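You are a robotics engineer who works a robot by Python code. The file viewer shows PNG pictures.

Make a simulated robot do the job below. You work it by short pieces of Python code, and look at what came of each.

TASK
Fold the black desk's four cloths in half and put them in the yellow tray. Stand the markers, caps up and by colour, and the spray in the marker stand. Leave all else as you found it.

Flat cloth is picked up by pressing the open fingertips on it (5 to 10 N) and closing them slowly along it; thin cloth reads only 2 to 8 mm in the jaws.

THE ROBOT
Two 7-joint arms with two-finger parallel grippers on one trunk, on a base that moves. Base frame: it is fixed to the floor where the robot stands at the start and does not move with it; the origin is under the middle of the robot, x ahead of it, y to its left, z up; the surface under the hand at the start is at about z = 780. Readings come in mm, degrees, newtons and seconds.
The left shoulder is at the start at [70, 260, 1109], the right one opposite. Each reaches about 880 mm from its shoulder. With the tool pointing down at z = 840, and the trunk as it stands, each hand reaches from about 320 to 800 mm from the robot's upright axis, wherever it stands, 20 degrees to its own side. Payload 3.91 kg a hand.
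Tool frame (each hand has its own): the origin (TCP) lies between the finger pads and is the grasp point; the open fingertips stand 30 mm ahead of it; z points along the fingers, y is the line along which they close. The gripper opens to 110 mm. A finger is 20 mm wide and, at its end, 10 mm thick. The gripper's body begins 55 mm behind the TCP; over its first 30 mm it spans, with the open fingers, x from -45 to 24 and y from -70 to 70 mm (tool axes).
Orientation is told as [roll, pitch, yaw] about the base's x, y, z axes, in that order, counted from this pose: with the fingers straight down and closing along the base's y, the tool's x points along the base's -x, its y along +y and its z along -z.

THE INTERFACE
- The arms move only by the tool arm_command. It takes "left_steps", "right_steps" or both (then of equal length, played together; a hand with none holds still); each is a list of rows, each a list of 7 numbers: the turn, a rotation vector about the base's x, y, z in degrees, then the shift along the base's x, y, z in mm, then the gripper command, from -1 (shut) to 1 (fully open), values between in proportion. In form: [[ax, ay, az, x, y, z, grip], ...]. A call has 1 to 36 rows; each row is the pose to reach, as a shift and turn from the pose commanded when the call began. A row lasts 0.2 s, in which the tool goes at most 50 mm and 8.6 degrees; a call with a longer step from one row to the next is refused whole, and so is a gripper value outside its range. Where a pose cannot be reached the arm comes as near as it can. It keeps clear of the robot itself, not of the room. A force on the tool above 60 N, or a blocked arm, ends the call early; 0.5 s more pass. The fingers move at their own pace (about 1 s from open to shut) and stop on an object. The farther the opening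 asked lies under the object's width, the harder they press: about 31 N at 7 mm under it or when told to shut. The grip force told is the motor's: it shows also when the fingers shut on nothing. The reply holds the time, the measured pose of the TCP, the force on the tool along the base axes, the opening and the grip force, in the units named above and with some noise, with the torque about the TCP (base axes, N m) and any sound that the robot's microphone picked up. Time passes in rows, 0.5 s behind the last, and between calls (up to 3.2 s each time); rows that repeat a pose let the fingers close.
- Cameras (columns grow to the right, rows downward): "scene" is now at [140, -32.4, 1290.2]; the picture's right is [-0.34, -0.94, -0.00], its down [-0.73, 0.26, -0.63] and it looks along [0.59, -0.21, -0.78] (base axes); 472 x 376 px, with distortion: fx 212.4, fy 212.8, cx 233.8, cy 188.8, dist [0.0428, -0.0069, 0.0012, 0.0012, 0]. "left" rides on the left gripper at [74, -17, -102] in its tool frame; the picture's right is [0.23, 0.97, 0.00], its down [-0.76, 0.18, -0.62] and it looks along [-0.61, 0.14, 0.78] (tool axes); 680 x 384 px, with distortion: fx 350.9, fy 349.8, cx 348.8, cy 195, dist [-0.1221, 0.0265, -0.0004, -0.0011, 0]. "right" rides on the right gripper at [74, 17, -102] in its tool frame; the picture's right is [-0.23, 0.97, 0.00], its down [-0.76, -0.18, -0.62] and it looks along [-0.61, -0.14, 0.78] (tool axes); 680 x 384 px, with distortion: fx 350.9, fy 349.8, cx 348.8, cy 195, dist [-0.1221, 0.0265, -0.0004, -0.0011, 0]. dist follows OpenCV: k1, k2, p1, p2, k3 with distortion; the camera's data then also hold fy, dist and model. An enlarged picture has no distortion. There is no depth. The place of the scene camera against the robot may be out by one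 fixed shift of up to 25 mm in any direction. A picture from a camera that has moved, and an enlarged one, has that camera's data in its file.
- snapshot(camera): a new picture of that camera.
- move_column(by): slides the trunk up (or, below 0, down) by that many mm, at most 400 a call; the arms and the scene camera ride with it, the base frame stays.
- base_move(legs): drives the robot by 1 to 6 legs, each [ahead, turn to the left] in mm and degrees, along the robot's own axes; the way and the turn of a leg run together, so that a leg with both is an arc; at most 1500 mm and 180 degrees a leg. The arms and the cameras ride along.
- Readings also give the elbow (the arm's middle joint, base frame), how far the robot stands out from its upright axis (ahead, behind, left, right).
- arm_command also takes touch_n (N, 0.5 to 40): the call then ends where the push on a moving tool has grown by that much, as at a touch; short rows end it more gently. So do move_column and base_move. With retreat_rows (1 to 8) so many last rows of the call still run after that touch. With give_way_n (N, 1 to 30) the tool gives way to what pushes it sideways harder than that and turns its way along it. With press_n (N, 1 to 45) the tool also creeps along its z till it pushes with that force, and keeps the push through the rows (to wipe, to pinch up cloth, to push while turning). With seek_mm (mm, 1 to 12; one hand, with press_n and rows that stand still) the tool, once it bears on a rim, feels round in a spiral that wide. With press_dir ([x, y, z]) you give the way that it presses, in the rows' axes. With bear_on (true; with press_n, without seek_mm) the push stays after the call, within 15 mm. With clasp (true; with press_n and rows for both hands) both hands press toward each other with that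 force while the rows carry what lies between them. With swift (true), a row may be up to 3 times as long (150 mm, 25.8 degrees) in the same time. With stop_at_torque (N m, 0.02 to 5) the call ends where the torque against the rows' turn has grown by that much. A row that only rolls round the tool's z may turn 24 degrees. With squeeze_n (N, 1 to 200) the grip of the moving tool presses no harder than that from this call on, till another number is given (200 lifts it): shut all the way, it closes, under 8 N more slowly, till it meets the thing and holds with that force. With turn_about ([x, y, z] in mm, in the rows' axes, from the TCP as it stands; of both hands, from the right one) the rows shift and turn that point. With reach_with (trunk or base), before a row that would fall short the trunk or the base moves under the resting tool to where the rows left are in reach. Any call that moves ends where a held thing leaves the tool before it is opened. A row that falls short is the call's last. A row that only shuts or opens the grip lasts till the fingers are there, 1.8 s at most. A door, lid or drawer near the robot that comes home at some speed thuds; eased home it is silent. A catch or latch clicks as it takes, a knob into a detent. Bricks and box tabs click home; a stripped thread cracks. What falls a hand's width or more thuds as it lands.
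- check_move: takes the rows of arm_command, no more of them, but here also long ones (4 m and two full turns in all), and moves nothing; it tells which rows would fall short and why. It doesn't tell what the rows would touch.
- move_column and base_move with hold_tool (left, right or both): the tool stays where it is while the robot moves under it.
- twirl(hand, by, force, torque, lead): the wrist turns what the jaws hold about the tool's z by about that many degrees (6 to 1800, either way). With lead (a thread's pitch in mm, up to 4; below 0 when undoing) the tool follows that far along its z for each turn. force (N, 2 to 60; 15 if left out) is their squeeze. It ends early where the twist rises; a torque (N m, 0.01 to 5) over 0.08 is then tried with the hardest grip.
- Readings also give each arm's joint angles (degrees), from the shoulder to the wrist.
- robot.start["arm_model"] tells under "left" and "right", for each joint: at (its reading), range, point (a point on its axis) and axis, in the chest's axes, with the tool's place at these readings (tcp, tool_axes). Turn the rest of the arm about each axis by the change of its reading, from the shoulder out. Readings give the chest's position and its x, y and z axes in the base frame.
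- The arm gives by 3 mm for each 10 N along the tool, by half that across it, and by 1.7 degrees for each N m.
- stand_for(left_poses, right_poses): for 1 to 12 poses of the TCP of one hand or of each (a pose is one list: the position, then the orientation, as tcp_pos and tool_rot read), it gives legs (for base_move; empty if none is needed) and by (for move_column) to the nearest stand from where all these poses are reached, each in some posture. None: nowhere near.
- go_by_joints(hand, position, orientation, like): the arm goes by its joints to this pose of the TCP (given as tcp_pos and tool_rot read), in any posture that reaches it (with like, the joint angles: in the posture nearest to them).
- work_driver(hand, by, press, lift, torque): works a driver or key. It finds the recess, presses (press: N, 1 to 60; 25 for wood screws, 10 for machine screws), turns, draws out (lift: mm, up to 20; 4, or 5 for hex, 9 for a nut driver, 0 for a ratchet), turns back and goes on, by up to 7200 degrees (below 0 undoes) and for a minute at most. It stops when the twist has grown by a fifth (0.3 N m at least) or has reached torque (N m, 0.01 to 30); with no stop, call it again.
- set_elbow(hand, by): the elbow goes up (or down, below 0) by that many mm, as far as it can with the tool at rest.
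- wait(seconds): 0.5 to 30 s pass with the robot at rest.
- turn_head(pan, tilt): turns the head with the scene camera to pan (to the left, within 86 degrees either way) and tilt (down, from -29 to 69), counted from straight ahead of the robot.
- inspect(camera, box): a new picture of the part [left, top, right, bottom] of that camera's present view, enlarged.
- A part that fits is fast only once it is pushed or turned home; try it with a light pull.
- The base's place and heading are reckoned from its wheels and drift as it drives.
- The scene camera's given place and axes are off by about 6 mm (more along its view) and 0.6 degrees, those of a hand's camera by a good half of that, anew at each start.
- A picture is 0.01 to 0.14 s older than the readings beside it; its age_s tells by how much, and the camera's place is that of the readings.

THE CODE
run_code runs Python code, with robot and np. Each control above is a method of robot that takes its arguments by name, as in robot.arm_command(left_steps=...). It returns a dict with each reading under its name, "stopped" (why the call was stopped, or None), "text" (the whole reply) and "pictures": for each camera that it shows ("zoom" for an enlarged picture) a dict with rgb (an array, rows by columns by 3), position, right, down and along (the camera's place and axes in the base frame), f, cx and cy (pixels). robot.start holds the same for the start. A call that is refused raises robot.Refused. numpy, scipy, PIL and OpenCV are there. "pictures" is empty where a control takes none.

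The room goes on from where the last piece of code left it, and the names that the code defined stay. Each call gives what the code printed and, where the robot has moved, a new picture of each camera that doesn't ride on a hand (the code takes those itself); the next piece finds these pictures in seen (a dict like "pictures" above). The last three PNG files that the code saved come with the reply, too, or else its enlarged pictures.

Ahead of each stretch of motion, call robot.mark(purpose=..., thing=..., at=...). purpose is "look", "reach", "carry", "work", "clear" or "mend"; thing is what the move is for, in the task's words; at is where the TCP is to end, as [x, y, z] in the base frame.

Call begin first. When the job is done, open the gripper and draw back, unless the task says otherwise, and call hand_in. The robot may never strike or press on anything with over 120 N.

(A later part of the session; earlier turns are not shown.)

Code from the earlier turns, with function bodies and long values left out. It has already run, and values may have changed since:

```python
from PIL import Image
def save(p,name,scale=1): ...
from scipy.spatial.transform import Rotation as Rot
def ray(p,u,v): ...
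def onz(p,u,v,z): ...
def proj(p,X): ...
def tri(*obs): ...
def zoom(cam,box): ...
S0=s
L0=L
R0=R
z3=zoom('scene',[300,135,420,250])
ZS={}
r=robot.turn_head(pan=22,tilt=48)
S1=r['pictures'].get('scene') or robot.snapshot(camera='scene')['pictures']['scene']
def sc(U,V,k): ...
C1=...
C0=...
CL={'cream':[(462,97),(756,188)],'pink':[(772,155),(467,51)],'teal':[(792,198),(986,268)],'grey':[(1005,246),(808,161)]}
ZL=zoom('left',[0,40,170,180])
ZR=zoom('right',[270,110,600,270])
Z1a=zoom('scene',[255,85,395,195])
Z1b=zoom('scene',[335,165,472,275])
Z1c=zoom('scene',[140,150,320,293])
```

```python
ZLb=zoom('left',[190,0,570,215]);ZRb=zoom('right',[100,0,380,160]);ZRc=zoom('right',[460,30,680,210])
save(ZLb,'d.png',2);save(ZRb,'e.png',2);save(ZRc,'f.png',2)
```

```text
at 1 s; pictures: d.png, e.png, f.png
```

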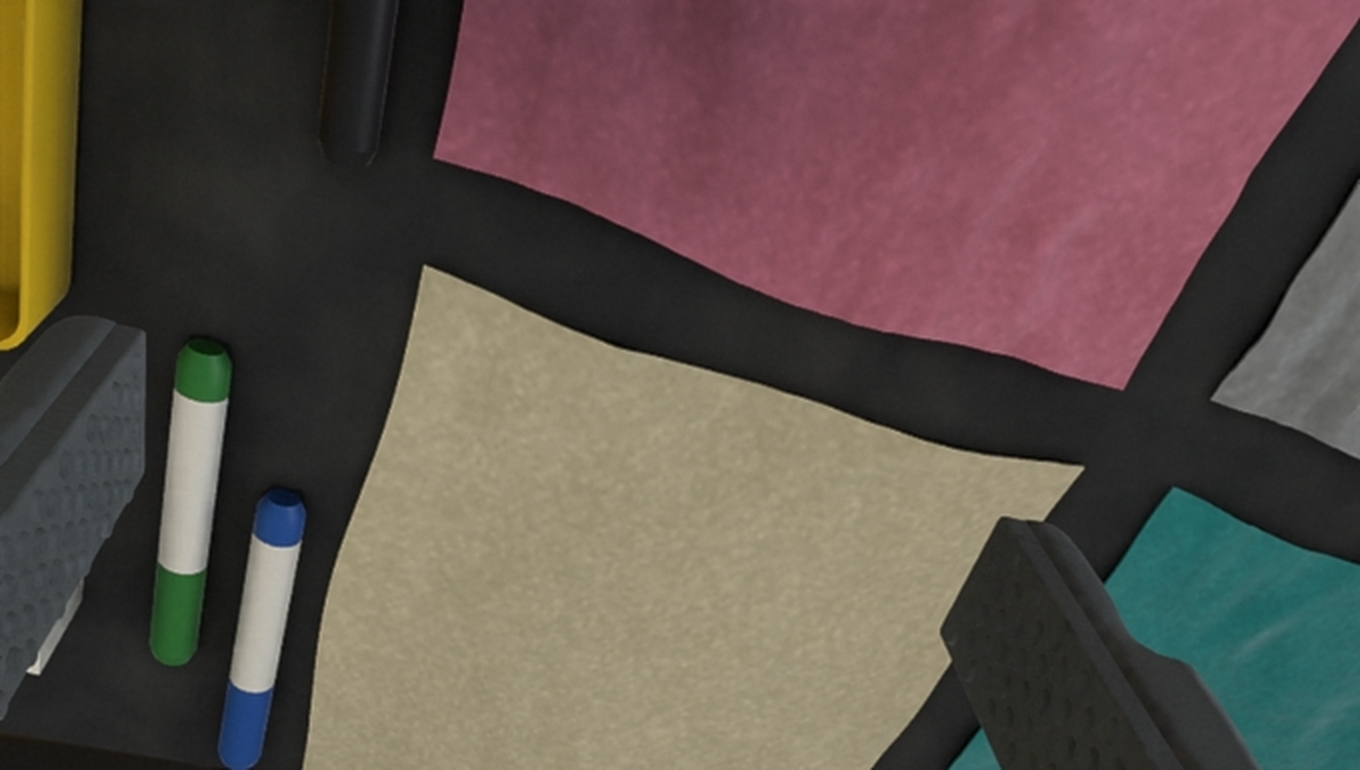

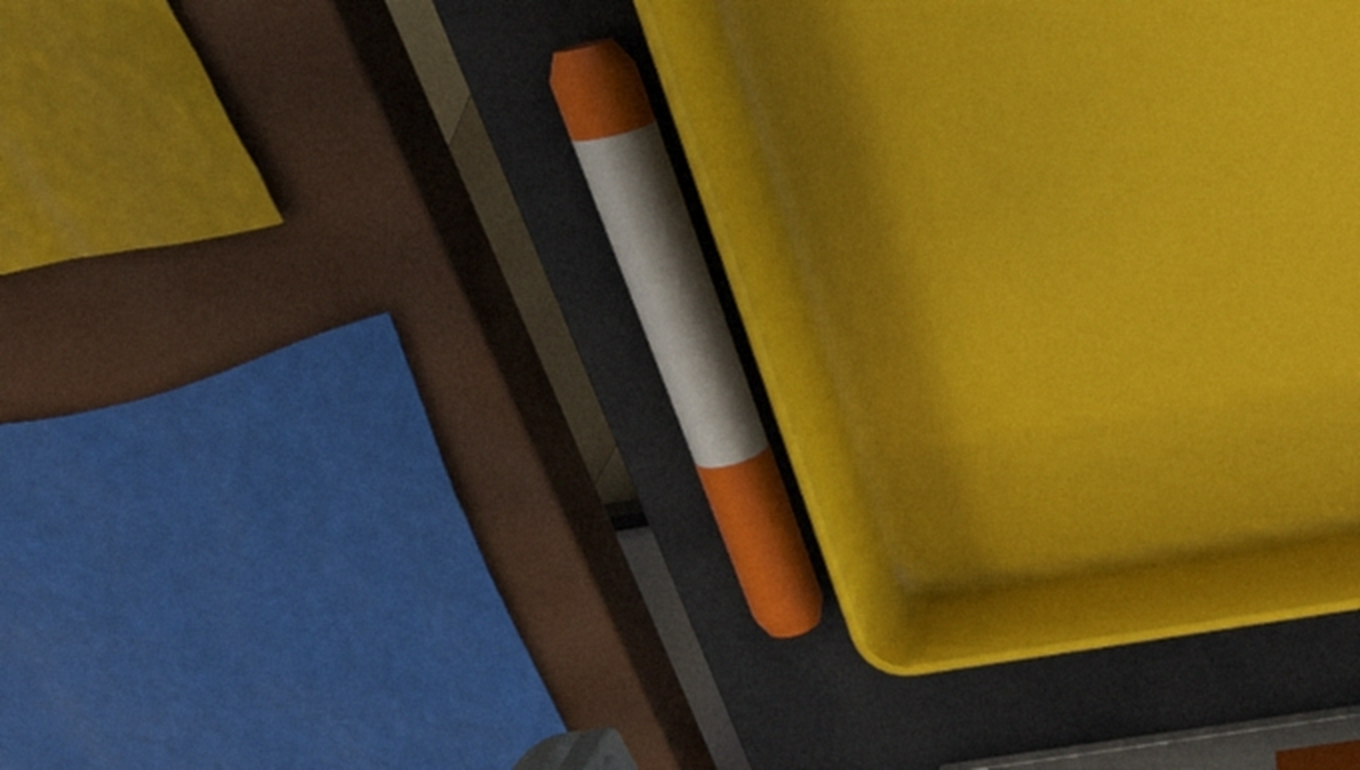

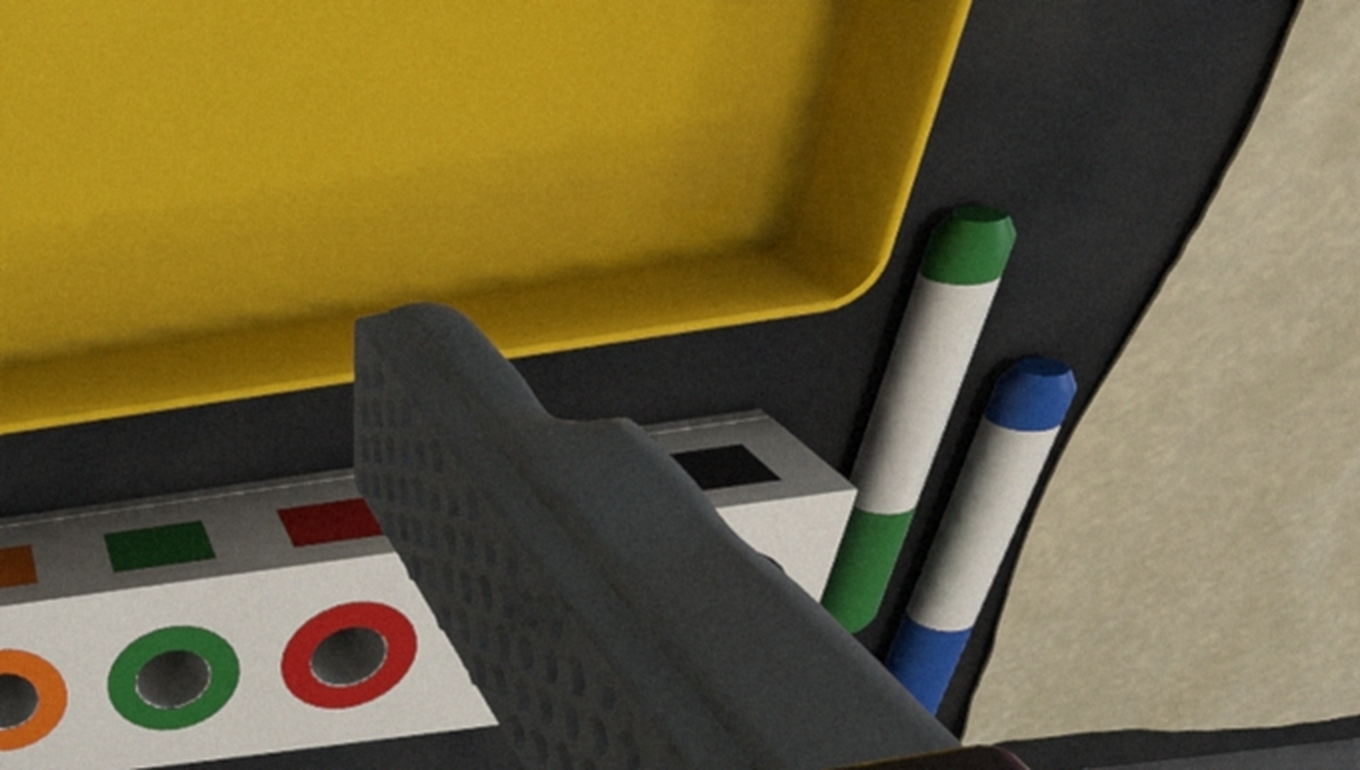

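```python
from scipy.optimize import least_squares
OBS=[]  # (name, cam, pic, u, v, sigma_px)
def ob(cam,p,k,d,sig=1.0):
    for n,(U,V) in d.items(): OBS.append((n,cam,p,*sc(U,V,k),sig))
ob('S',ZS['stand'],3,dict(hK=(194,620),hB=(381,585),hR=(562,550),hG=(739,516),hO=(912,482),hS=(1121,443),tNL=(112,729),tFL=(60,561),tFR=(1213,347),tNR=(1328,488),bNL=(129,860),bNR=(1282,621),dFR=(1173,272),
 gTL=(732,632),gTR=(832,613),gBR=(824,670),gBL=(724,690),rTL=(552,667),rTR=(654,649),rBR=(648,707),rBL=(547,727),bTL=(363,706),bTR=(470,686),bBR=(469,744),bBL=(365,764),oTL=(907,597),oTR=(1006,578),oBR=(995,636),oBL=(897,656),gtail=(27,1018)),0.7)
ob('R',ZR,2,dict(hS=(237,426),hO=(452,399),hG=(629,377),hR=(811,353),tNR=(55,356),tFR=(116,529),tNL=(1337,182),bNR=(79,264),bNL=(1241,99),dFR=(63,643),gBR=(558,227),gBL=(659,213),gTL=(673,252),gTR=(567,266),oBR=(382,252),oBL=(482,238),oTL=(488,277),oTR=(386,291),rBR=(737,202),rTR=(753,240)),0.8)
ob('L',ZL,1.5,dict(hG=(205,368),hR=(401,413),gBR=(193,205),gBL=(305,233),gTL=(257,261),gTR=(136,231),rBR=(388,254),rBL=(496,281),rTL=(452,310),rTR=(343,282),bBR=(577,302),bBL=(677,327),bTL=(647,357),bTR=(538,330)),1.2)
ob('S',Z1b,3,dict(hK=(346,262),hB=(558,325),hR=(781,391),hG=(1015,460),hO=(1262,535),tFL=(241,147),tNL=(217,317),bNL=(146,425),gTL=(935,567),gTR=(1075,610),gBR=(1018,656),gBL=(881,613),rTL=(698,493),rTR=(832,534),rBR=(782,581),rBL=(653,540),bTL=(474,424),bTR=(601,463),bBR=(559,511),bBL=(436,471),oTL=(1185,644),oTR=(1333,690),oBR=(1265,736),oBL=(1123,690)),0.7)
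ob('S',Z1c,3,dict(cNR=(1275,549),cNL=(650,321),pFL=(624,376),pFR=(1265,627),tealNR=(564,297),tealNL=(82,119),gFR=(540,363),gFL=(49,157)),0.7)
ob('L',ZLb,2,dict(cNR=(425,265),cNL=(1084,467),pFL=(1124,389),pFR=(434,157),tealNR=(1174,487),gFR=(1211,399),gtail=(205,346),btail=(283,497),tFL=(38,674),fL=(1003,517),fR=(145,330)),0.8)
ob('L',L0,1.5,dict(tealNL=(986,268),gFL=(1005,246),s1=(202,344),s2=(381,374),s3=(767,430),s4=(888,443)),1.0)
ob('S',Z1a,3,dict(fL=(238,735),fR=(908,895),s1=(1096,419),s2=(926,387),s3=(537,316),s4=(386,287)),1.0)
ob('R',ZRc,2,dict(gtail=(980,213),btail=(1046,367)),1.5)
ob('S',S0,3,dict(cNR=(549,605),cNL=(260,670),pFL=(260,700),pFR=(559,633),tealNR=(212,686),gFR=(214,719),yFL=(1104,530),blNL=(1077,517)),0.6)
ob('S',z3,1,dict(yFL=(263,136),blNL=(235,124)),1.0)
ob('R',ZRb,2,dict(yFL=(283,223),blNL=(388,313)),1.0)
PRI={'fL':([446.3,82.5,1033.3],[1.5,1,1]),'fR':([446.3,-27.5,1033.3],[1.5,1,1])}
for n in ['bNL','bNR','dFR']: PRI[n]=([0,0,780],[1e4,1e4,2.])
for n in ['cNR','cNL','pFL','pFR','tealNR','tealNL','gFR','gFL']: PRI[n]=([0,0,783],[1e4,1e4,3.])
def corr(p,cam,c,head=0.):
    A=np.array([p['right'],p['down'],p['along']]).T
    i={'S':0,'L':6,'R':12}[cam]
    q=dict(p); pos=np.array(p['position'])+A@c[i:i+3]
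    if cam=='S': pos=pos+Rot.from_euler('z',head,degrees=True).apply(c[18:21])
    A2=A@Rot.from_rotvec(np.radians(c[i+3:i+6])).as_matrix()
    q['position']=pos;q['right'],q['down'],q['along']=A2.T
    return q
def pp(p,X):
    d=np.array(X)-p['position'];x=d@p['right']/(d@p['along']);y=d@p['down']/(d@p['along'])
    D=p.get('dist')
    if D is not None:
        r2=x*x+y*y;k=1+D[0]*r2+D[1]*r2*r2
        x,y=x*k+2*D[2]*x*y+D[3]*(r2+2*x*x),y*k+D[2]*(r2+2*y*y)+2*D[3]*x*y
    return np.array([p['f']*x+p['cx'],p.get('fy',p['f'])*y+p['cy']])
SIG=np.array([4,4,6,.5,.5,.5]+[2.5,2.5,3.5,.3,.3,.3]*2+[14,14,14.])
def BA(c0=None):
    names=sorted({o[0] for o in OBS});X0=[]
    for n in names:
        oo=[o for o in OBS if o[0]==n]
        if len({o[1] for o in oo})>1: X0.append(tri(*[(o[2],o[3],o[4]) for o in oo])[0])
        else: X0.append(onz(oo[0][2],oo[0][3],oo[0][4],825))
    def f(x):
        c=x[:21];X=dict(zip(names,x[21:].reshape(-1,3)));r=[c/SIG];cache={}
        for n,cam,p,u,v,sg in OBS:
            if id(p) not in cache: cache[id(p)]=corr(p,cam,c)
            r.append((pp(cache[id(p)],X[n])-[u,v])/sg)
        for n,(m,sg) in PRI.items(): r.append((X[n]-m)/sg)
        hs=[X[n][2] for n in ['hK','hB','hR','hG','hO','hS','tNL','tFL','tFR','tNR']]
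        r.append((np.array(hs)-np.mean(hs))/0.3)
        return np.concatenate(r)
    res=least_squares(f,np.r_[np.zeros(21) if c0 is None else c0,np.ravel(X0)],loss='soft_l1',f_scale=2.,x_scale='jac')
    return res.x[:21],dict(zip(names,res.x[21:].reshape(-1,3))),res
CAL,PT,res=BA()
np.set_printoptions(precision=2,suppress=True)
print(CAL[:6],CAL[6:12],CAL[12:18],CAL[18:],np.sqrt(np.mean(res.fun**2)))
for n,v in PT.items(): print(n,v)
rr=res.fun[21:21+2*len(OBS)].reshape(-1,2)
print([(o[0],o[1],r.round(1)) for o,r in zip(OBS,rr) if abs(r).max()>2])
```

```text
[-2.08  1.69 -0.75 -0.07  0.16  0.43] [-3.19  2.97 -0.91 -0.33  0.21  0.11] [ 1.37 -0.03  2.1   0.11  0.1   0.05] [ -4.13   8.01 -12.22] 0.3200400089695847
bBL [ 605.97 -182.54  797.58]
bBR [ 605.05 -212.79  795.99]
bNL [ 610.11 -115.11  780.41]
bNR [ 585.9  -463.9   780.17]
bTL [ 606.01 -182.32  818.44]
bTR [ 603.27 -211.82  819.1 ]
blNL [ 436.56 -548.87  780.73]
btail [608.9  -43.43 789.49]
cNL [534.21 242.66 783.7 ]
cNR [515.97  -5.58 783.46]
dFR [ 755.12 -529.56  778.78]
fL [ 446.     83.23 1033.21]
fR [ 445.47  -28.07 1033.31]
gBL [ 598.17 -286.04  798.31]
gBR [ 596.14 -315.63  798.32]
gFL [525.88 523.52 783.66]
gFR [500.45 274.88 781.5 ]
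gTL [ 598.78 -286.35  818.63]
gTR [ 596.46 -315.89  818.84]
gtail [557.32 -73.8  788.83]
hB [ 639.48 -199.62  828.74]
hG [ 632.23 -303.45  828.8 ]
hK [ 643.29 -147.62  828.74]
hO [ 628.59 -355.33  828.75]
hR [ 635.65 -251.47  828.82]
hS [ 623.96 -420.04  828.71]
oBL [ 594.53 -338.02  798.18]
oBR [ 592.95 -368.05  797.47]
oTL [ 595.09 -338.34  818.81]
oTR [ 592.86 -367.71  818.95]
pFL [503.02 240.19 785.2 ]
pFR [482.69  -7.86 783.39]
rBL [ 602.17 -234.42  797.78]
rBR [ 599.57 -263.63  798.42]
rTL [ 601.67 -234.38  819.67]
rTR [ 600.16 -264.07  818.62]
s1 [ 432.31  -18.6  1126.38]
s2 [ 432.14    2.15 1126.55]
s3 [ 432.52   52.58 1126.44]
s4 [ 432.39   73.27 1126.43]
tFL [ 679.75 -120.42  828.73]
tFR [ 655.69 -469.2   828.74]
tNL [ 610.34 -115.5   828.67]
tNR [ 586.27 -464.44  828.7 ]
tealNL [553.51 526.83 781.86]
tealNR [534.61 280.6  782.23]
yFL [ 413.02 -559.69  783.28]
[]
at 1 s; pictures: none, as the robot has not moved
```

```python
np.set_printoptions(precision=1,suppress=True)
HEAD=0.
cS=lambda p:corr(p,'S',CAL,HEAD); cL=lambda p:corr(p,'L',CAL); cR=lambda p:corr(p,'R',CAL)
CLO={}
for k,v in C1.items():
    CLO[k]=np.array([onz(cS(S1),*sc(*q,3),783 if k!='desk' else 780) for q in v]); print(k,CLO[k][:,:2].tolist().__repr__()[:0],CLO[k][:,:2].round(0).tolist(),CLO[k].mean(0))
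print('desk',[onz(cS(S0),*sc(*q,3),780) for q in C0['desk']])
save(ZS['tray'],'a.png',3)
Image.fromarray(np.vstack([np.hstack([ZS['red']['rgb'],ZS['orange']['rgb']]),np.hstack([ZS['bg']['rgb'],ZS['black']['rgb']])])).resize((1888,1504),Image.LANCZOS).save('b.png')
save(ZS['spray'],'c.png',2)
```

```text
teal  [[808.0, 502.0], [786.0, 257.0], [534.0, 281.0], [555.0, 528.0]] [670.8 392.2 783. ]
cream  [[788.0, 224.0], [771.0, -26.0], [516.0, -5.0], [535.0, 243.0]] [652.3 108.8 783. ]
grey  [[527.0, 521.0], [500.0, 274.0], [251.0, 304.0], [274.0, 551.0]] [387.7 412.6 783. ]
pink  [[504.0, 240.0], [483.0, -7.0], [233.0, 15.0], [253.0, 264.0]] [368.4 128.1 783. ]
desk  [[827.0, 523.0], [253.0, 561.0]] [539.8 542.4 780. ]
desk [array([ 754.2, -525.1,  780. ]), array([ 177.1, -483.2,  780. ])]
at 1 s; pictures: a.png, b.png, c.png
```

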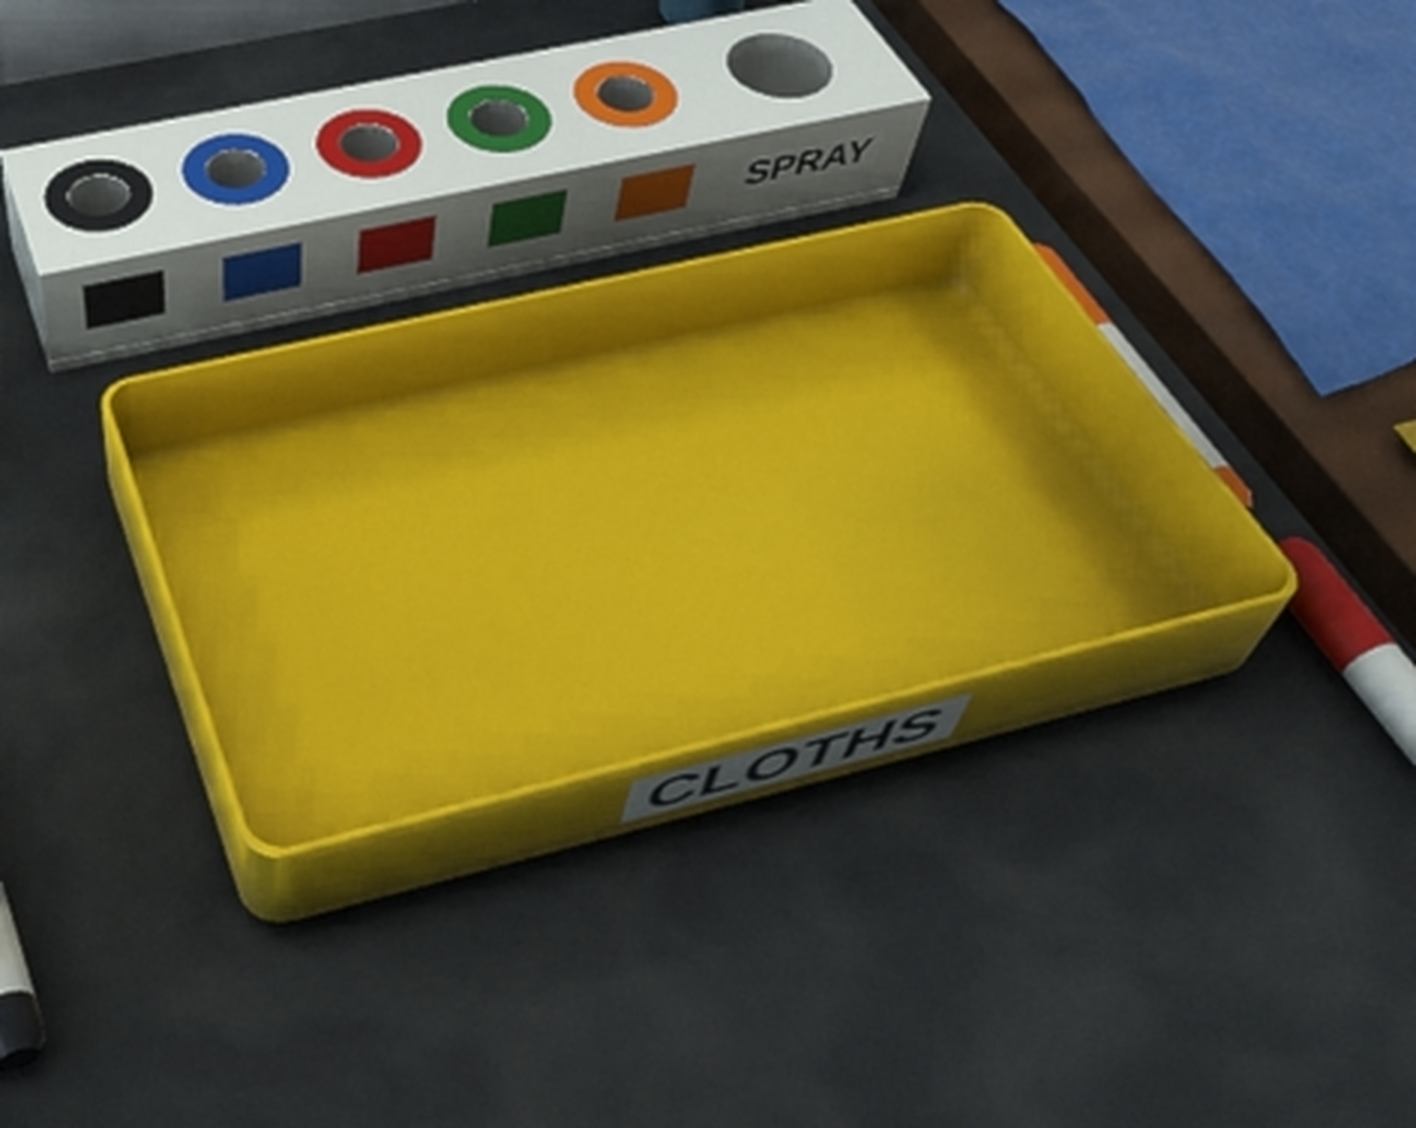

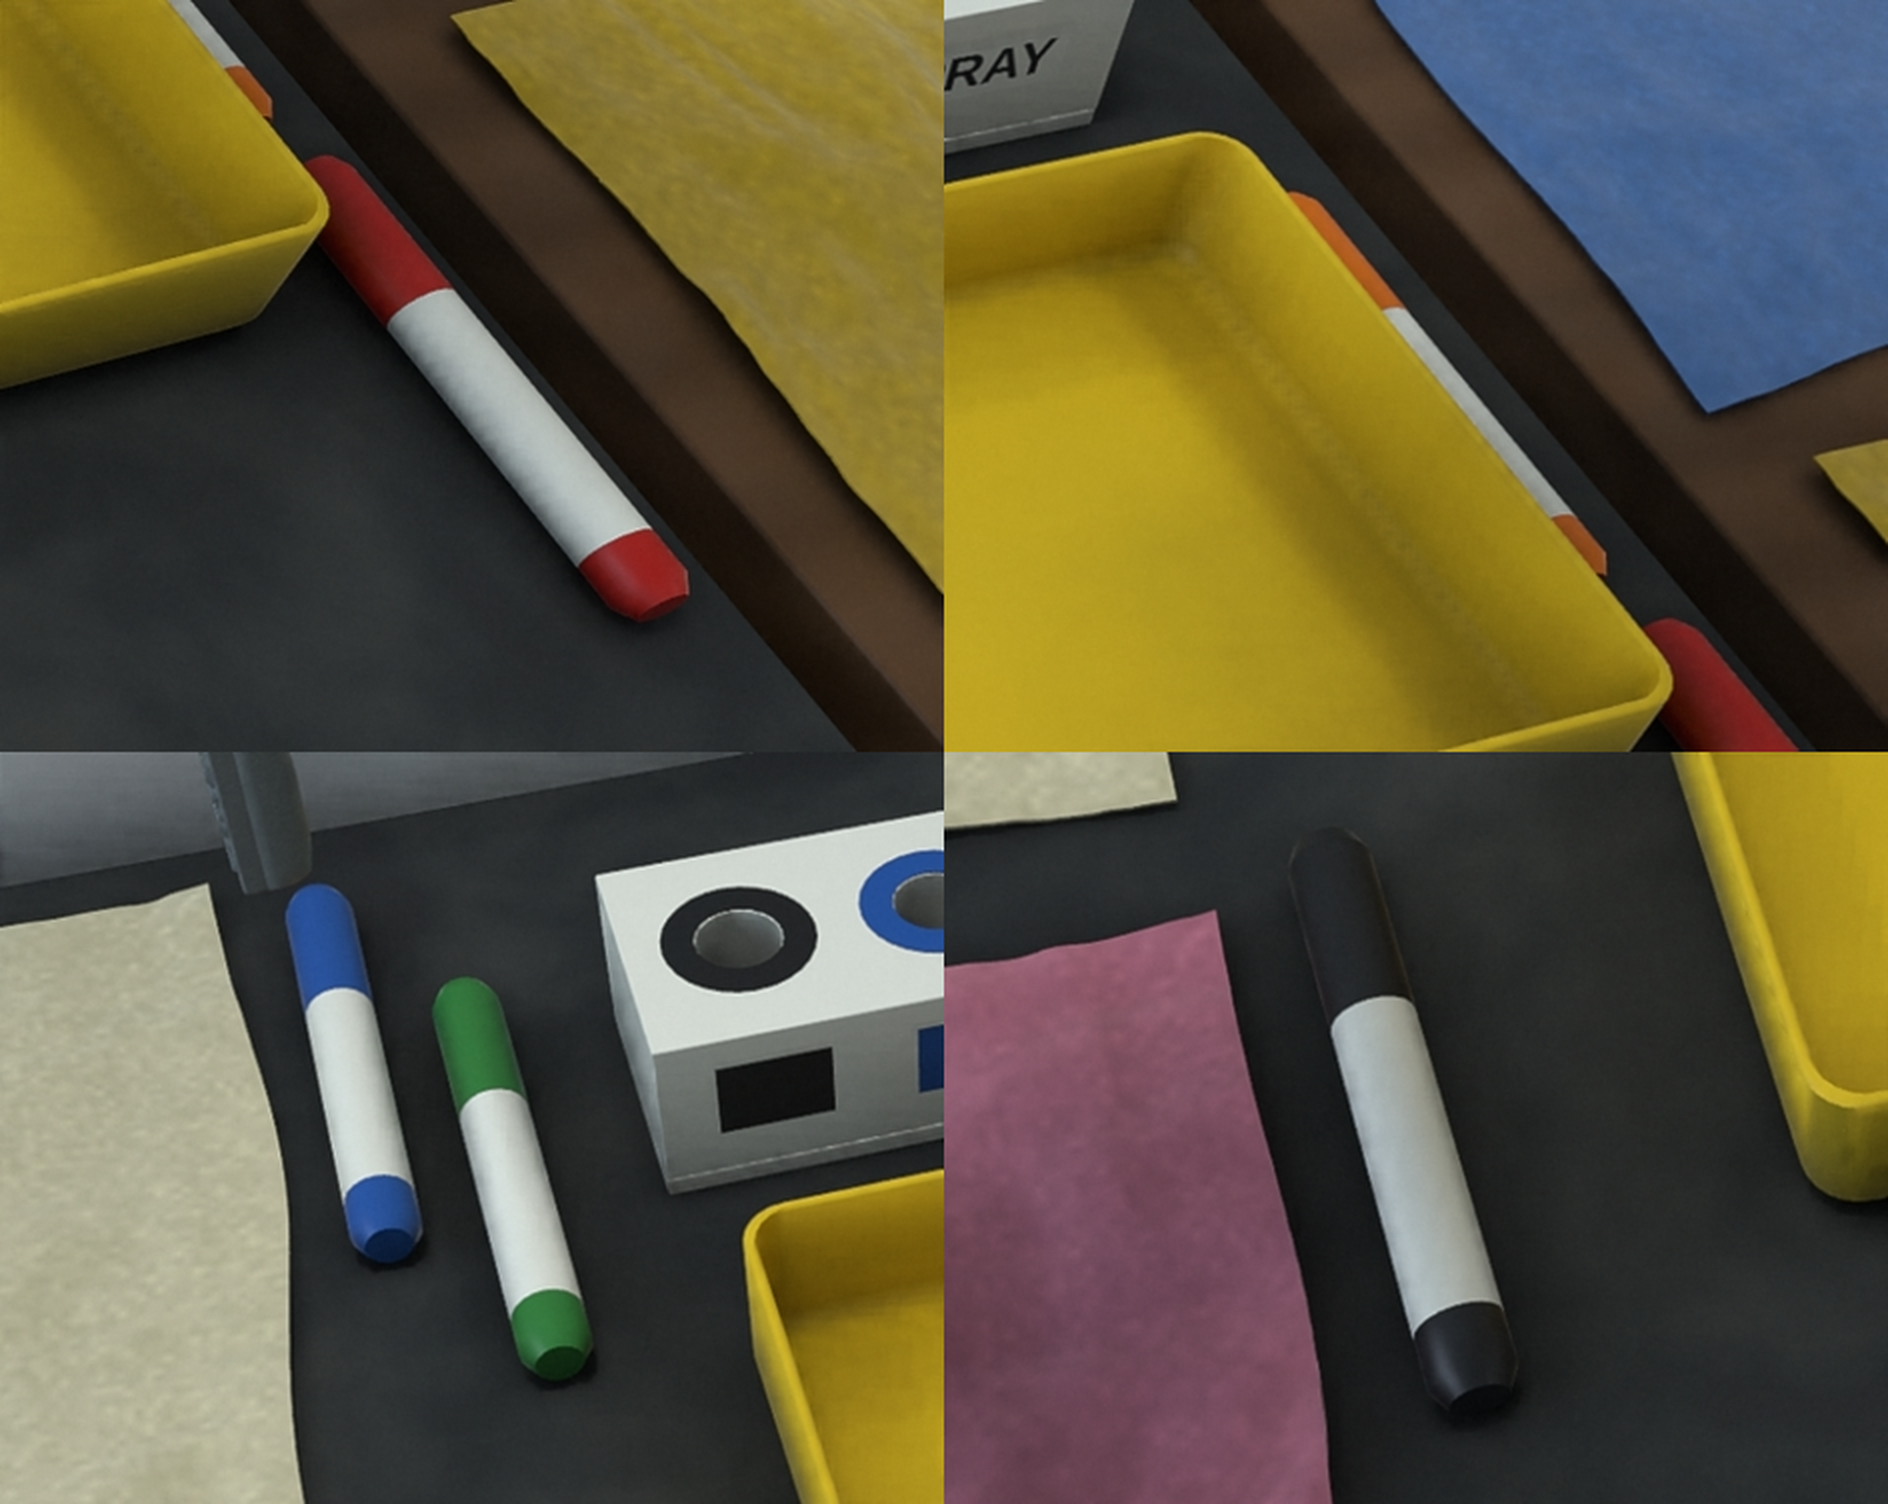

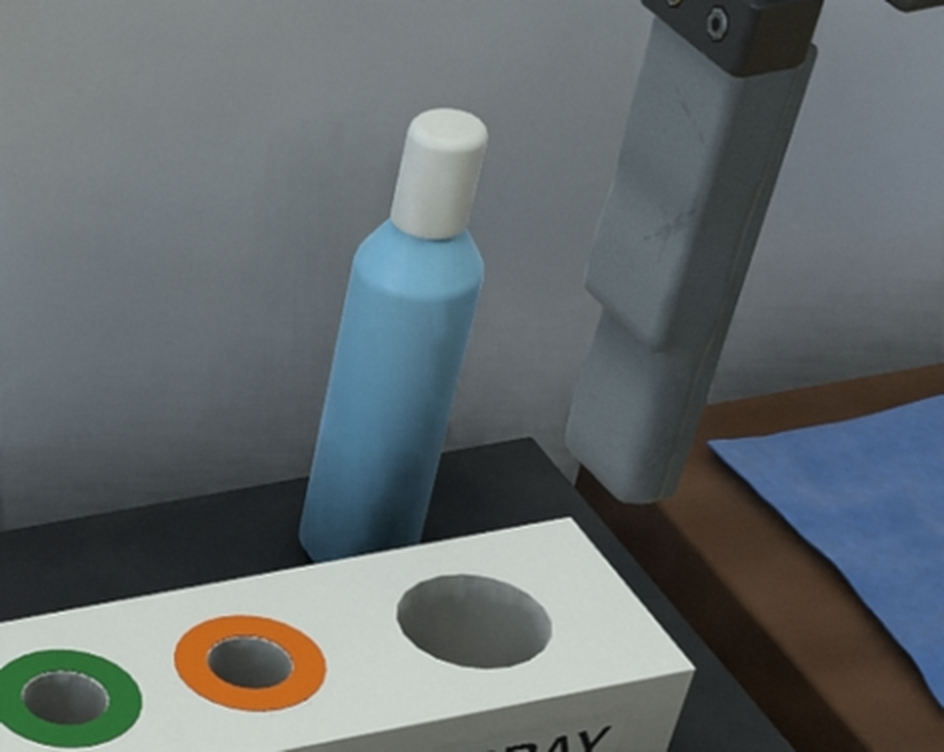

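```python
# desk frame
ey=PT['tNL']-PT['tNR'];ey[2]=0;ey/=np.linalg.norm(ey);ex=np.cross(ey,[0,0,1.]);DY=np.degrees(np.arctan2(ex[1],ex[0]));print('desk yaw',DY)
dk=lambda X:np.array([X@ex,X@ey,X[2]])
T=cS(ZS['tray'])
for z in [812,815,818,821]:
    print(z,'far',[dk(onz(T,*sc(*q,3),z))[0].round(1) for q in [(300,345),(800,237)]],'R',[dk(onz(cR(ZRb),*sc(*q,2),z))[0].round(1) for q in [(1200,632)]],
      'near',[dk(onz(T,*sc(*q,3),z))[0].round(1) for q in [(500,790),(1100,642)]],'left',[dk(onz(T,*sc(*q,3),z))[1].round(1) for q in [(150,550),(215,760)]],'Rleft',dk(onz(cR(ZRc),*sc(933,100,2),z))[1].round(1),'right',[dk(onz(T,*sc(*q,3),z))[1].round(1) for q in [(1100,326),(1220,480)]],dk(onz(cR(ZRb),*sc(740,300,2),z))[1].round(1))
print('bottom near',[dk(onz(T,*sc(*q,3),780)) for q in [(500,864),(1100,704)]])
MK={}
def mk(p,a,b,k,off=(0,0)):
    A=onz(p,*sc(a[0]-off[0],a[1]-off[1],k),789);B=onz(p,*sc(b[0]-off[0],b[1]-off[1],k),789);return A,B
MK['red']=mk(cS(ZS['red']),(664,603),(322,168),2)
MK['blue']=mk(cS(ZS['bg']),(388,1244),(317,903),2,(0,752))
MK['green']=mk(cS(ZS['bg']),(559,1362),(464,997),2,(0,752))
MK['black']=mk(cS(ZS['black']),(1479,1397),(1329,846),2,(944,752))
MK['orange']=mk(cR(ZRb),(583,46),(793,630),2)
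for k,(A,B) in MK.items(): print(k,A,B,np.linalg.norm(B-A).round(1),np.degrees(np.arctan2(*(B-A)[1::-1])).round(1),dk(A),dk(B))
print('orange edges',dk(onz(cR(ZRb),*sc(635,310,2),789)),dk(onz(cR(ZRb),*sc(710,290,2),789)))
print('hole dia',np.linalg.norm(onz(cR(ZR),*sc(415,401,2),828.7)-onz(cR(ZR),*sc(490,397,2),828.7)),np.linalg.norm(onz(cR(ZR),*sc(170,426,2),828.7)-onz(cR(ZR),*sc(305,426,2),828.7)))
sp=cS(ZS['spray'])
a,b=onz(sp,*sc(300,535,2),786),onz(sp,*sc(421,545,2),786);print('spray base S',(a+b)/2,np.linalg.norm(a-b))
a,b=onz(cR(ZR),*sc(190,560,2),786),onz(cR(ZR),*sc(287,560,2),786);print('spray base R',(a+b)/2,np.linalg.norm(a-b),onz(cR(ZR),*sc(238,523,2),781))
for q in [(447,127),(430,222),(418,268)]:
    o,r=ray(sp,*sc(*q,2)); print([ (o+r*(x-o[0])/r[0]) for x in (715,720,725)])
print('desk edge',dk(PT['dFR']),dk(np.array([177.1,-483.2,780])),dk(CLO['desk'][0]),dk(CLO['desk'][1]))
print('base rim',[onz(cS(S0),*sc(*q,3),z) for z in (200,300) for q in [(720,962),(530,1110),(860,1020)]])
```

```text
desk yaw -3.9455281882848854
812 far [np.float64(573.6), np.float64(575.0)] R [np.float64(570.6)] near [np.float64(384.3), np.float64(381.8)] left [np.float64(-82.8), np.float64(-81.8)] Rleft -74.1 right [np.float64(-431.2), np.float64(-429.3)] -424.3
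815 far [np.float64(570.8), np.float64(572.2)] R [np.float64(569.0)] near [np.float64(382.7), np.float64(380.3)] left [np.float64(-82.3), np.float64(-81.3)] Rleft -76.2 right [np.float64(-428.5), np.float64(-426.7)] -423.3
818 far [np.float64(568.0), np.float64(569.3)] R [np.float64(567.5)] near [np.float64(381.1), np.float64(378.7)] left [np.float64(-81.9), np.float64(-80.9)] Rleft -78.4 right [np.float64(-425.8), np.float64(-424.0)] -422.4
821 far [np.float64(565.2), np.float64(566.5)] R [np.float64(565.9)] near [np.float64(379.5), np.float64(377.1)] left [np.float64(-81.4), np.float64(-80.4)] Rleft -80.5 right [np.float64(-423.1), np.float64(-421.3)] -421.4
bottom near [array([ 377.2, -159.3,  780. ]), array([ 377.3, -364.9,  780. ])]
red [ 244.2 -469.7  789. ] [ 377.6 -482.4  789. ] 134.0 -5.4 [ 275.9 -451.8  789. ] [ 409.9 -455.2  789. ]
blue [608.8 -43.1 789. ] [743.  -52.8 789. ] 134.6 -4.1 [610.3  -1.1 789. ] [744.9  -1.6 789. ]
green [556.7 -73.2 789. ] [690.9 -82.2 789. ] 134.5 -3.8 [560.4 -34.7 789. ] [694.9 -34.5 789. ]
black [352.6 -31.8 789. ] [486.3 -35.1 789. ] 133.8 -1.4 [353.9  -7.5 789. ] [487.6  -1.5 789. ]
orange [ 396.3 -474.9  789. ] [ 532.2 -485.1  789. ] 136.2 -4.3 [ 428.1 -446.5  789. ] [ 564.3 -447.3  789. ]
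orange edges [ 480.2 -456.6  789. ] [ 478.8 -438.   789. ]
hole dia 22.246513403692692 40.73532311951726
spray base S [ 717. -446.  786.] 36.25544721422708
spray base R [ 719.4 -447.3  786. ] 36.04025567193802 [ 705.7 -443.9  781. ]
[array([ 715. , -443.1,  917. ]), array([ 720. , -446.8,  913.9]), array([ 725. , -450.4,  910.8])]
[array([ 715. , -444.4,  890. ]), array([ 720. , -448. ,  886.6]), array([ 725. , -451.6,  883.3])]
[array([ 715. , -443.8,  876.6]), array([ 720. , -447.4,  873.1]), array([ 725. , -451. ,  869.7])]
desk edge [ 789.8 -476.4  778.8] [ 209.9 -469.9  780. ] [788.7 578.9 780. ] [213.6 577.5 780. ]
base rim [array([261.6, -91.7, 200. ]), array([199.7, 191. , 200. ]), array([ 135.6, -247.1,  200. ]), array([249.8, -85.3, 300. ]), array([193.7, 171.3, 300. ]), array([ 135.5, -226.2,  300. ])]
at 1 s; pictures: none, as the robot has not moved
```

```python
from scipy.interpolate import PchipInterpolator, CubicHermiteSpline
RD=Rot.from_matrix(np.diag([-1.,1,-1]))
Rx=lambda a:Rot.from_euler('x',a,degrees=True);Ry=lambda a:Rot.from_euler('y',a,degrees=True);Rz=lambda a:Rot.from_euler('z',a,degrees=True)
rpy2R=lambda e:Rot.from_euler('xyz',e,degrees=True)*RD
R2rpy=lambda R:(R*RD.inv()).as_euler('xyz',degrees=True)
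ST=dict(r)
GR={'left':1.,'right':1.}
g_=lambda w:w/55.-1
def cur(h): return np.array(ST[h+'_tcp_pos'],float),rpy2R(ST[h+'_tool_rot'])
def upd(r,show=True):
    global ST,HEAD
    ST=dict(r);HEAD=r['robot x, y, heading'][2]
    if show:
        print('t',r['t'],'stopped:',r['stopped'])
        for h in ['left','right']:
            print(' ',h,r[h+'_tcp_pos'],r[h+'_tool_rot'],'F',r[h+'_wrist_force'],'w',r[h+'_grip_width'],r[h+'_gripper_force'],'q',r[h+'_joint angles'])
        keys=set(r.keys())
        extra=[l for l in r['text'].split('\n') if not any(l.startswith(k) for k in ['t:','left_','right_','trunk travel','robot x','stands out','chest','head pan'])]
        print('  ',extra,'chest z',r['chest position'][2])
    return r
def plan(wp,v=200.,w=33.,tmin=0.3,start=None):
    """wp: {hand:[(pos,R,width or None[,seconds]),...]} -> rows per hand, one smooth path"""
    hs=list(wp);n=len(wp[hs[0]]);D={}
    for h in hs:
        p0,R0=cur(h) if start is None else start[h][:2]; g=GR[h]; Y=[np.r_[0,0,0,0,0,0,g]]
        for q in wp[h]:
            if q[2] is not None: g=g_(q[2])
            rv=np.degrees((q[1]*R0.inv()).as_rotvec());a=np.linalg.norm(rv)
            if a>1e-6:
                alt=rv*(a-360)/a
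                if np.linalg.norm(alt-Y[-1][:3])<np.linalg.norm(rv-Y[-1][:3]): rv=alt
            Y.append(np.r_[rv,np.array(q[0])-p0,g])
        D[h]=np.array(Y)
    T=[0.]
    for i in range(n):
        t=tmin
        for h in hs:
            d=D[h][i+1]-D[h][i];t=max(t,np.linalg.norm(d[3:6])/v,np.linalg.norm(d[:3])/w)
            if len(wp[h][i])>3: t=max(t,wp[h][i][3])
        T.append(T[-1]+t)
    T=np.array(T);SP={}
    for h in hs:
        dy=PchipInterpolator(T,D[h]).derivative()(T);dy[0]*=0.3;dy[-1]*=0.15
        SP[h]=CubicHermiteSpline(T,D[h],dy)
    N=max(1,int(np.ceil(T[-1]/0.2)))
    while True:
        ts=np.linspace(0,T[-1],N+1);out={h:SP[h](ts) for h in hs};ok=True
        for h in hs:
            Y=out[h];RR=Rot.from_rotvec(np.radians(Y[:,:3]))
            if np.linalg.norm(np.diff(Y[:,3:6],axis=0),axis=1).max()>49 or np.degrees((RR[1:]*RR[:-1].inv()).magnitude()).max()>8.4: ok=False
        if ok: break
        N+=1
    res={}
    for h in hs:
        Y=out[h][1:];Y[:,6]=np.clip(Y[:,6],-1,1);res[h+'_steps']=Y.round(3).tolist()
    return res
def run(rows,show=True,**kw):
    r=robot.arm_command(**rows,**kw)
    for k,v in rows.items(): GR[k[:-6]]=v[-1][6]
    return upd(r,show)
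def chk(rows):
    r=robot.check_move(**rows);print(len(list(rows.values())[0]),'rows:',r['text'][:900]);return r
def pair(c,yaw,z,d=105,aL=8,aR=8,tilt=0):
    """fingertip poses of both hands on a fold line through c"""
    out={}
    for h,sg,a in (('left',1,aL),('right',-1,aR)):
        R=Rz(yaw)*Ry(-tilt)*Rx(-sg*a)*Rz(sg*90)*RD
        tip=np.r_[c[:2],z]+Rz(yaw).apply([0,sg*d,0])
        out[h]=(tip-R.apply([0,0,30]),R)
    return out
def seq(*items):
    return {h:[(P[h][0],P[h][1],*rest) for P,*rest in items] for h in ('left','right')}
CY={k:np.degrees(np.arctan2(*((v[0]+v[1]-v[2]-v[3])+Rz(-90).apply(v[0]+v[3]-v[1]-v[2]))[1::-1])) for k,v in CLO.items() if k!='desk'}
CC={k:v.mean(0) for k,v in CLO.items()}
print(CY)
for a in (0,8,15):
    print('lean',a)
    rows=plan(seq((pair(CC['pink'],CY['pink'],860,aL=a,aR=a),45),(pair(CC['pink'],CY['pink'],785,aL=a,aR=a),45)))
    rr=chk(rows)
print(rr.keys())
```

```text
Traceback (most recent call last):
  File "code10", line 7, in <module>
    ST=dict(r)
TypeError: cannot convert dictionary update sequence element #0 to a sequence
at 1 s; pictures: none, as the robot has not moved
```

```python
ST=dict(robot.snapshot(camera='scene'));print([k for k in ST])
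if 'left_tcp_pos' not in ST: ST=dict(robot.start)
GR={'left':1.,'right':1.}
g_=lambda w:w/55.-1
def cur(h): return np.array(ST[h+'_tcp_pos'],float),rpy2R(ST[h+'_tool_rot'])
def upd(r,show=True):
    global ST,HEAD
    ST=dict(r);HEAD=r['robot x, y, heading'][2]
    if show:
        print('t',r['t'],'stopped:',r['stopped'])
        for h in ['left','right']:
            print(' ',h,r[h+'_tcp_pos'],r[h+'_tool_rot'],'F',r[h+'_wrist_force'],'w',r[h+'_grip_width'],r[h+'_gripper_force'],'q',r[h+'_joint angles'])
        extra=[l for l in r['text'].split('\n') if not any(l.startswith(k) for k in ['t:','left_','right_','trunk travel','robot x','stands out','chest','head pan'])]
        print('  ',extra,'chest z',r['chest position'][2])
    return r
def plan(wp,v=200.,w=33.,tmin=0.3,start=None):
    hs=list(wp);n=len(wp[hs[0]]);D={}
    for h in hs:
        p0,R0=cur(h) if start is None else start[h][:2]; g=GR[h]; Y=[np.r_[0,0,0,0,0,0,g]]
        for q in wp[h]:
            if q[2] is not None: g=g_(q[2])
            rv=np.degrees((q[1]*R0.inv()).as_rotvec());a=np.linalg.norm(rv)
            if a>1e-6:
                alt=rv*(a-360)/a
                if np.linalg.norm(alt-Y[-1][:3])<np.linalg.norm(rv-Y[-1][:3]): rv=alt
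            Y.append(np.r_[rv,np.array(q[0])-p0,g])
        D[h]=np.array(Y)
    T=[0.]
    for i in range(n):
        t=tmin
        for h in hs:
            d=D[h][i+1]-D[h][i];t=max(t,np.linalg.norm(d[3:6])/v,np.linalg.norm(d[:3])/w)
            if len(wp[h][i])>3: t=max(t,wp[h][i][3])
        T.append(T[-1]+t)
    T=np.array(T);SP={}
    for h in hs:
        dy=PchipInterpolator(T,D[h]).derivative()(T);dy[0]*=0.3;dy[-1]*=0.15
        SP[h]=CubicHermiteSpline(T,D[h],dy)
    N=max(1,int(np.ceil(T[-1]/0.2)))
    while True:
        ts=np.linspace(0,T[-1],N+1);out={h:SP[h](ts) for h in hs};ok=True
        for h in hs:
            Y=out[h];RR=Rot.from_rotvec(np.radians(Y[:,:3]))
            if np.linalg.norm(np.diff(Y[:,3:6],axis=0),axis=1).max()>49 or np.degrees((RR[1:]*RR[:-1].inv()).magnitude()).max()>8.4: ok=False
        if ok: break
        N+=1
    res={}
    for h in hs:
        Y=out[h][1:];Y[:,6]=np.clip(Y[:,6],-1,1);res[h+'_steps']=Y.round(3).tolist()
    return res
def run(rows,show=True,**kw):
    r=robot.arm_command(**rows,**kw)
    for k,v in rows.items(): GR[k[:-6]]=v[-1][6]
    return upd(r,show)
def chk(rows):
    r=robot.check_move(**rows);print(len(list(rows.values())[0]),'rows:',r['text'][:900]);return r
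def pair(c,yaw,z,d=105,aL=8,aR=8,tilt=0):
    out={}
    for h,sg,a in (('left',1,aL),('right',-1,aR)):
        R=Rz(yaw)*Ry(-tilt)*Rx(-sg*a)*Rz(sg*90)*RD
        tip=np.r_[c[:2],z]+Rz(yaw).apply([0,sg*d,0])
        out[h]=(tip-R.apply([0,0,30]),R)
    return out
def seq(*items):
    return {h:[(P[h][0],P[h][1],*rest) for P,*rest in items] for h in ('left','right')}
CY={k:np.degrees(np.arctan2(*((v[0]+v[1]-v[2]-v[3])+Rz(-90).apply(v[0]+v[3]-v[1]-v[2]))[1::-1])) for k,v in CLO.items() if k!='desk'}
CC={k:v.mean(0) for k,v in CLO.items()}
print(CY)
for a in (0,8,15):
    print('lean',a)
    rows=plan(seq((pair(CC['pink'],CY['pink'],860,aL=a,aR=a),45),(pair(CC['pink'],CY['pink'],785,aL=a,aR=a),45)))
    rr=chk(rows)
print(rr.keys())
```

```text
['stopped', 'text', 'taken', 'pictures']
{'teal': np.float64(-5.237023158595952), 'cream': np.float64(-4.331359102980494), 'grey': np.float64(-6.3112166766913935), 'pink': np.float64(-5.016379920930223)}
lean 0
18 rows: right hand would fall short: row 3, 4, 5, 6, 7, 8, 9, 10, 11, 12, 13, 14, 15, 16, 17, 18 (row 3: joint 5, 7 at its end (1 is at the shoulder); short by 17.0 mm and 4.0 degrees; another posture of the arm reaches the last pose; with reach_with the robot looks for a place from which the rows are in reach)
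lean 8
18 rows: right hand would fall short: row 3, 4, 5, 6, 7, 8, 9, 10, 11, 12, 13, 14, 15, 16, 17, 18 (row 3: joint 5, 7 at its end (1 is at the shoulder); short by 15.0 mm and 4.0 degrees; another posture of the arm reaches the last pose; with reach_with the robot looks for a place from which the rows are in reach)
lean 15
18 rows: right hand would fall short: row 3, 4, 5, 6, 7, 8, 9, 10, 11, 12, 13, 14, 15, 16, 17, 18 (row 3: joint 5, 7 at its end (1 is at the shoulder); short by 13.0 mm and 3.0 degrees; another posture of the arm reaches the last pose; with reach_with the robot looks for a place from which the rows are in reach)
dict_keys(['stopped', 'text', 'right hand would fall short', 'pictures'])
at 1 s; pictures: scene
```

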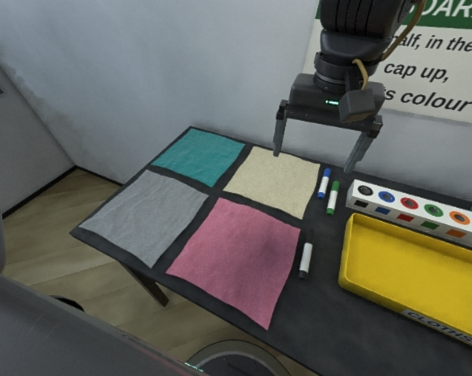

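```python
AM=robot.start['arm_model']
def fk(h,q,full=False):
    m=AM[h];R=np.eye(3);t=np.zeros(3);pts=[];axs=[]
    for i in range(7):
        a=np.array(m['axis'][i]);a=a/np.linalg.norm(a);p=np.array(m['point'][i])
        pts.append(R@p+t);axs.append(R@a)
        th=np.radians(q[i]-m['at'][i]);K=np.array([[0,-a[2],a[1]],[a[2],0,-a[0]],[-a[1],a[0],0]])
        Ri=np.eye(3)+np.sin(th)*K+(1-np.cos(th))*K@K
        t=t+R@(p-Ri@p);R=R@Ri
    P=R@np.array(m['tcp'])+t;Rt=R@np.array(m['tool_axes']).T
    return (P,Rt,np.array(pts),np.array(axs)) if full else (P,Rt)
def chest(base=None):
    if base is None: return np.array(ST['chest position'],float),np.array(ST['chest axes']).T
    return np.array([base[0],base[1],base[3]],float),Rz(base[2]).as_matrix()
def ik(h,p,R,q0,base=None,it=60,center=0.0):
    cp,cRm=chest(base);p=cRm.T@(p-cp);Rm=cRm.T@R.as_matrix();rg=np.array(AM[h]['range']);q=np.array(q0,float)
    for k in range(it):
        P,Rt,pts,axs=fk(h,q,True)
        e=np.r_[p-P,200*Rot.from_matrix(Rm@Rt.T).as_rotvec()]
        if np.linalg.norm(e)<0.2 and (center==0 or k>25): break
        J=np.vstack([np.cross(axs,P-pts).T,200*axs.T]);free=np.ones(7)
        for _ in range(3):
            Jf=J*free;Ji=Jf.T@np.linalg.inv(Jf@Jf.T+100*np.eye(6));dq=np.degrees(Ji@e)
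            if center and k<25:
                x=(q-rg.mean(1))/((rg[:,1]-rg[:,0])/2);dq+=(np.eye(7)-Ji@Jf)@(-center*x**5*free)
            bad=((q<=rg[:,0]+1e-6)&(dq<0))|((q>=rg[:,1]-1e-6)&(dq>0))
            if not (bad&(free>0)).any(): break
            free[bad]=0
        m=abs(dq).max()
        if m>15:dq*=15/m
        q=np.clip(q+dq,rg[:,0],rg[:,1])
    P,Rt,pts,axs=fk(h,q,True);e=np.r_[p-P,200*Rot.from_matrix(Rm@Rt.T).as_rotvec()]
    return q,np.linalg.norm(e),cp+cRm@pts[3]
def pair(c,yaw,z,d=105,aL=0,aR=0,tilt=0):
    out={}
    for h,sg,a in (('left',1,aL),('right',-1,aR)):
        R=Rz(yaw)*Ry(-tilt)*Rx(-sg*a)*Rz(90)*RD
        tip=np.r_[c[:2],z]+Rz(yaw).apply([0,sg*d,0])
        out[h]=(tip-R.apply([0,0,30]),R)
    return out
TC=lambda u,v=-251.:u*ex+v*ey
for a in (0,10):
    print('lean',a)
    rows=plan(seq((pair(CC['pink'],CY['pink'],860,aL=a,aR=a),45),(pair(CC['pink'],CY['pink'],785,aL=a,aR=a),45)))
    rr=chk(rows)
def trace(h,poses,q0,base=None,center=8):
    q=np.array(q0,float)
    for nm,(p,R) in poses:
        q,e,el=ik(h,p,R,q,base,center=center);print('  ',h,nm,q.round(0),'err',round(e,1),'elbow',el.round(0))
    return q
for h in ('left','right'):
    ps=[('mid',(cur(h)[0],Rz(45)*RD))]+[(n,P[h]) for n,P in [('pink',pair(CC['pink'],-5,783)),('up',pair(CC['pink'],-5,980)),('tray',pair(TC(530),DY,960)),('lay',pair(TC(430),DY,790,tilt=20)),('greyup',pair(CC['grey'],-6,900)),('grey',pair(CC['grey'],-6,783)),('greyup',pair(CC['grey'],-6,960)),('cream',pair(CC['cream'],-4,783))]]
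    trace(h,ps,ST[h+'_joint angles'])
```

```text
lean 0
16 rows: every row is in reach
lean 10
16 rows: every row is in reach
   left mid [ 137.    3. -113.  101.  -60.   42. -125.] err 0.0 elbow [ 339.  251. 1377.]
   left pink [ 103.   34. -118.  136.  -68.   -6.  -87.] err 0.0 elbow [ 395.  448. 1170.]
   left up [ 133.   37. -109.  137.  -70.   29.  -86.] err 0.0 elbow [ 309.  464. 1322.]
   left tray [ 117.  -23. -107.   58.  -74.   37. -100.] err 41.9 elbow [ 374.   85. 1254.]
   left lay [ 89. -23. -97.  87. -84. -20. -74.] err 22.0 elbow [ 406.   84. 1101.]
   left greyup [ 142.   70. -140.  113.  -84.   14. -150.] err 0.0 elbow [ 180.  609. 1211.]
   left grey [ 105.   75. -116.  110.  -78.   -0. -152.] err 0.0 elbow [ 193.  619. 1128.]
   left greyup [ 153.   64. -147.  111.  -84.   22. -150.] err 7.4 elbow [ 175.  594. 1257.]
   left cream [  99.   11. -126.   57.  -65.   25. -134.] err 0.0 elbow [ 445.  306. 1150.]
   right mid [ 142.   46. -126.  115.  -80.   32.  106.] err 0.0 elbow [ 259. -513. 1320.]
   right pink [ 102.   -8. -110.  114.  -65.    2.  126.] err 0.0 elbow [ 434. -177. 1176.]
   right up [129.  -2. -98. 115. -63.  31. 127.] err 0.0 elbow [ 366. -215. 1342.]
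   right tray [ 131.   46. -127.  102.  -79.   25.   54.] err 0.0 elbow [ 296. -514. 1278.]
   right lay [ 100.   67. -114.  140.  -72.  -28.   73.] err 0.0 elbow [ 243. -598. 1127.]
   right greyup [105. -23. -90.  75. -81.  20. 106.] err 129.8 elbow [ 395.  -84. 1194.]
   right grey [ 82. -23. -91.  72. -81.   0.  99.] err 127.2 elbow [ 403.  -84. 1063.]
   right greyup [ 127.  -23. -104.   82.  -52.   39.  123.] err 113.9 elbow [ 344.  -85. 1304.]
   right cream [  96.  -20. -138.   35.  -60.   43.   68.] err 0.0 elbow [ 419. -111. 1122.]
at 1 s; pictures: scene
```

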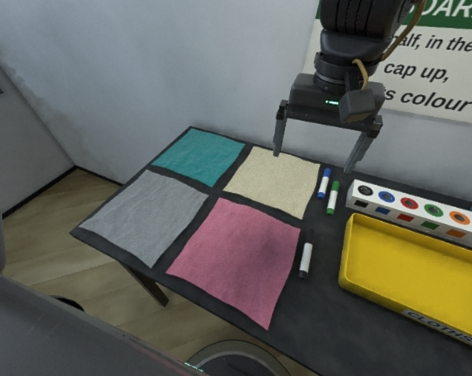

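```python
k='pink'
P=pair(CC[k],CY[k],790,d=103)
rows=plan(seq((pair(CC[k],CY[k],840,d=103),46),(P,46,0.7)))
chk(rows)
robot.mark(purpose='reach',thing='pink cloth',at=P['left'][0].round().tolist())
r=run(rows)
def snap(c): return robot.snapshot(camera=c)['pictures'][c]
def both(name='h.png'):
    global LL,RR_
    LL=snap('left');RR_=snap('right');Image.fromarray(np.vstack([LL['rgb'],RR_['rgb']])).resize((1020,1152),Image.LANCZOS).save(name)
both();Sx=snap('scene');save(Sx,'s.png',3)
```

```text
18 rows: every row is in reach
t 5.5 stopped: None
  left [377.4, 231.0, 820.3] [0.1, 0.2, 84.9] F [0.4, 0.0, 0.1] w 46.2 0.0 q [109.5, 30.9, -125.9, 135.9, -60.1, -5.4, -86.9]
  right [358.7, 26.1, 820.2] [0.1, 0.1, 85.0] F [0.0, 0.1, 0.2] w 46.0 0.0 q [111.6, -12.2, -119.3, 115.1, -51.1, 6.1, 128.8]
   ["left joints allow a turn about the tool's z of: [80.0, -260.0]", "right joints allow a turn about the tool's z of: [40.0, -190.0]"] chest z 1109.4
at 6 s; pictures: scene, h.png, s.png
```

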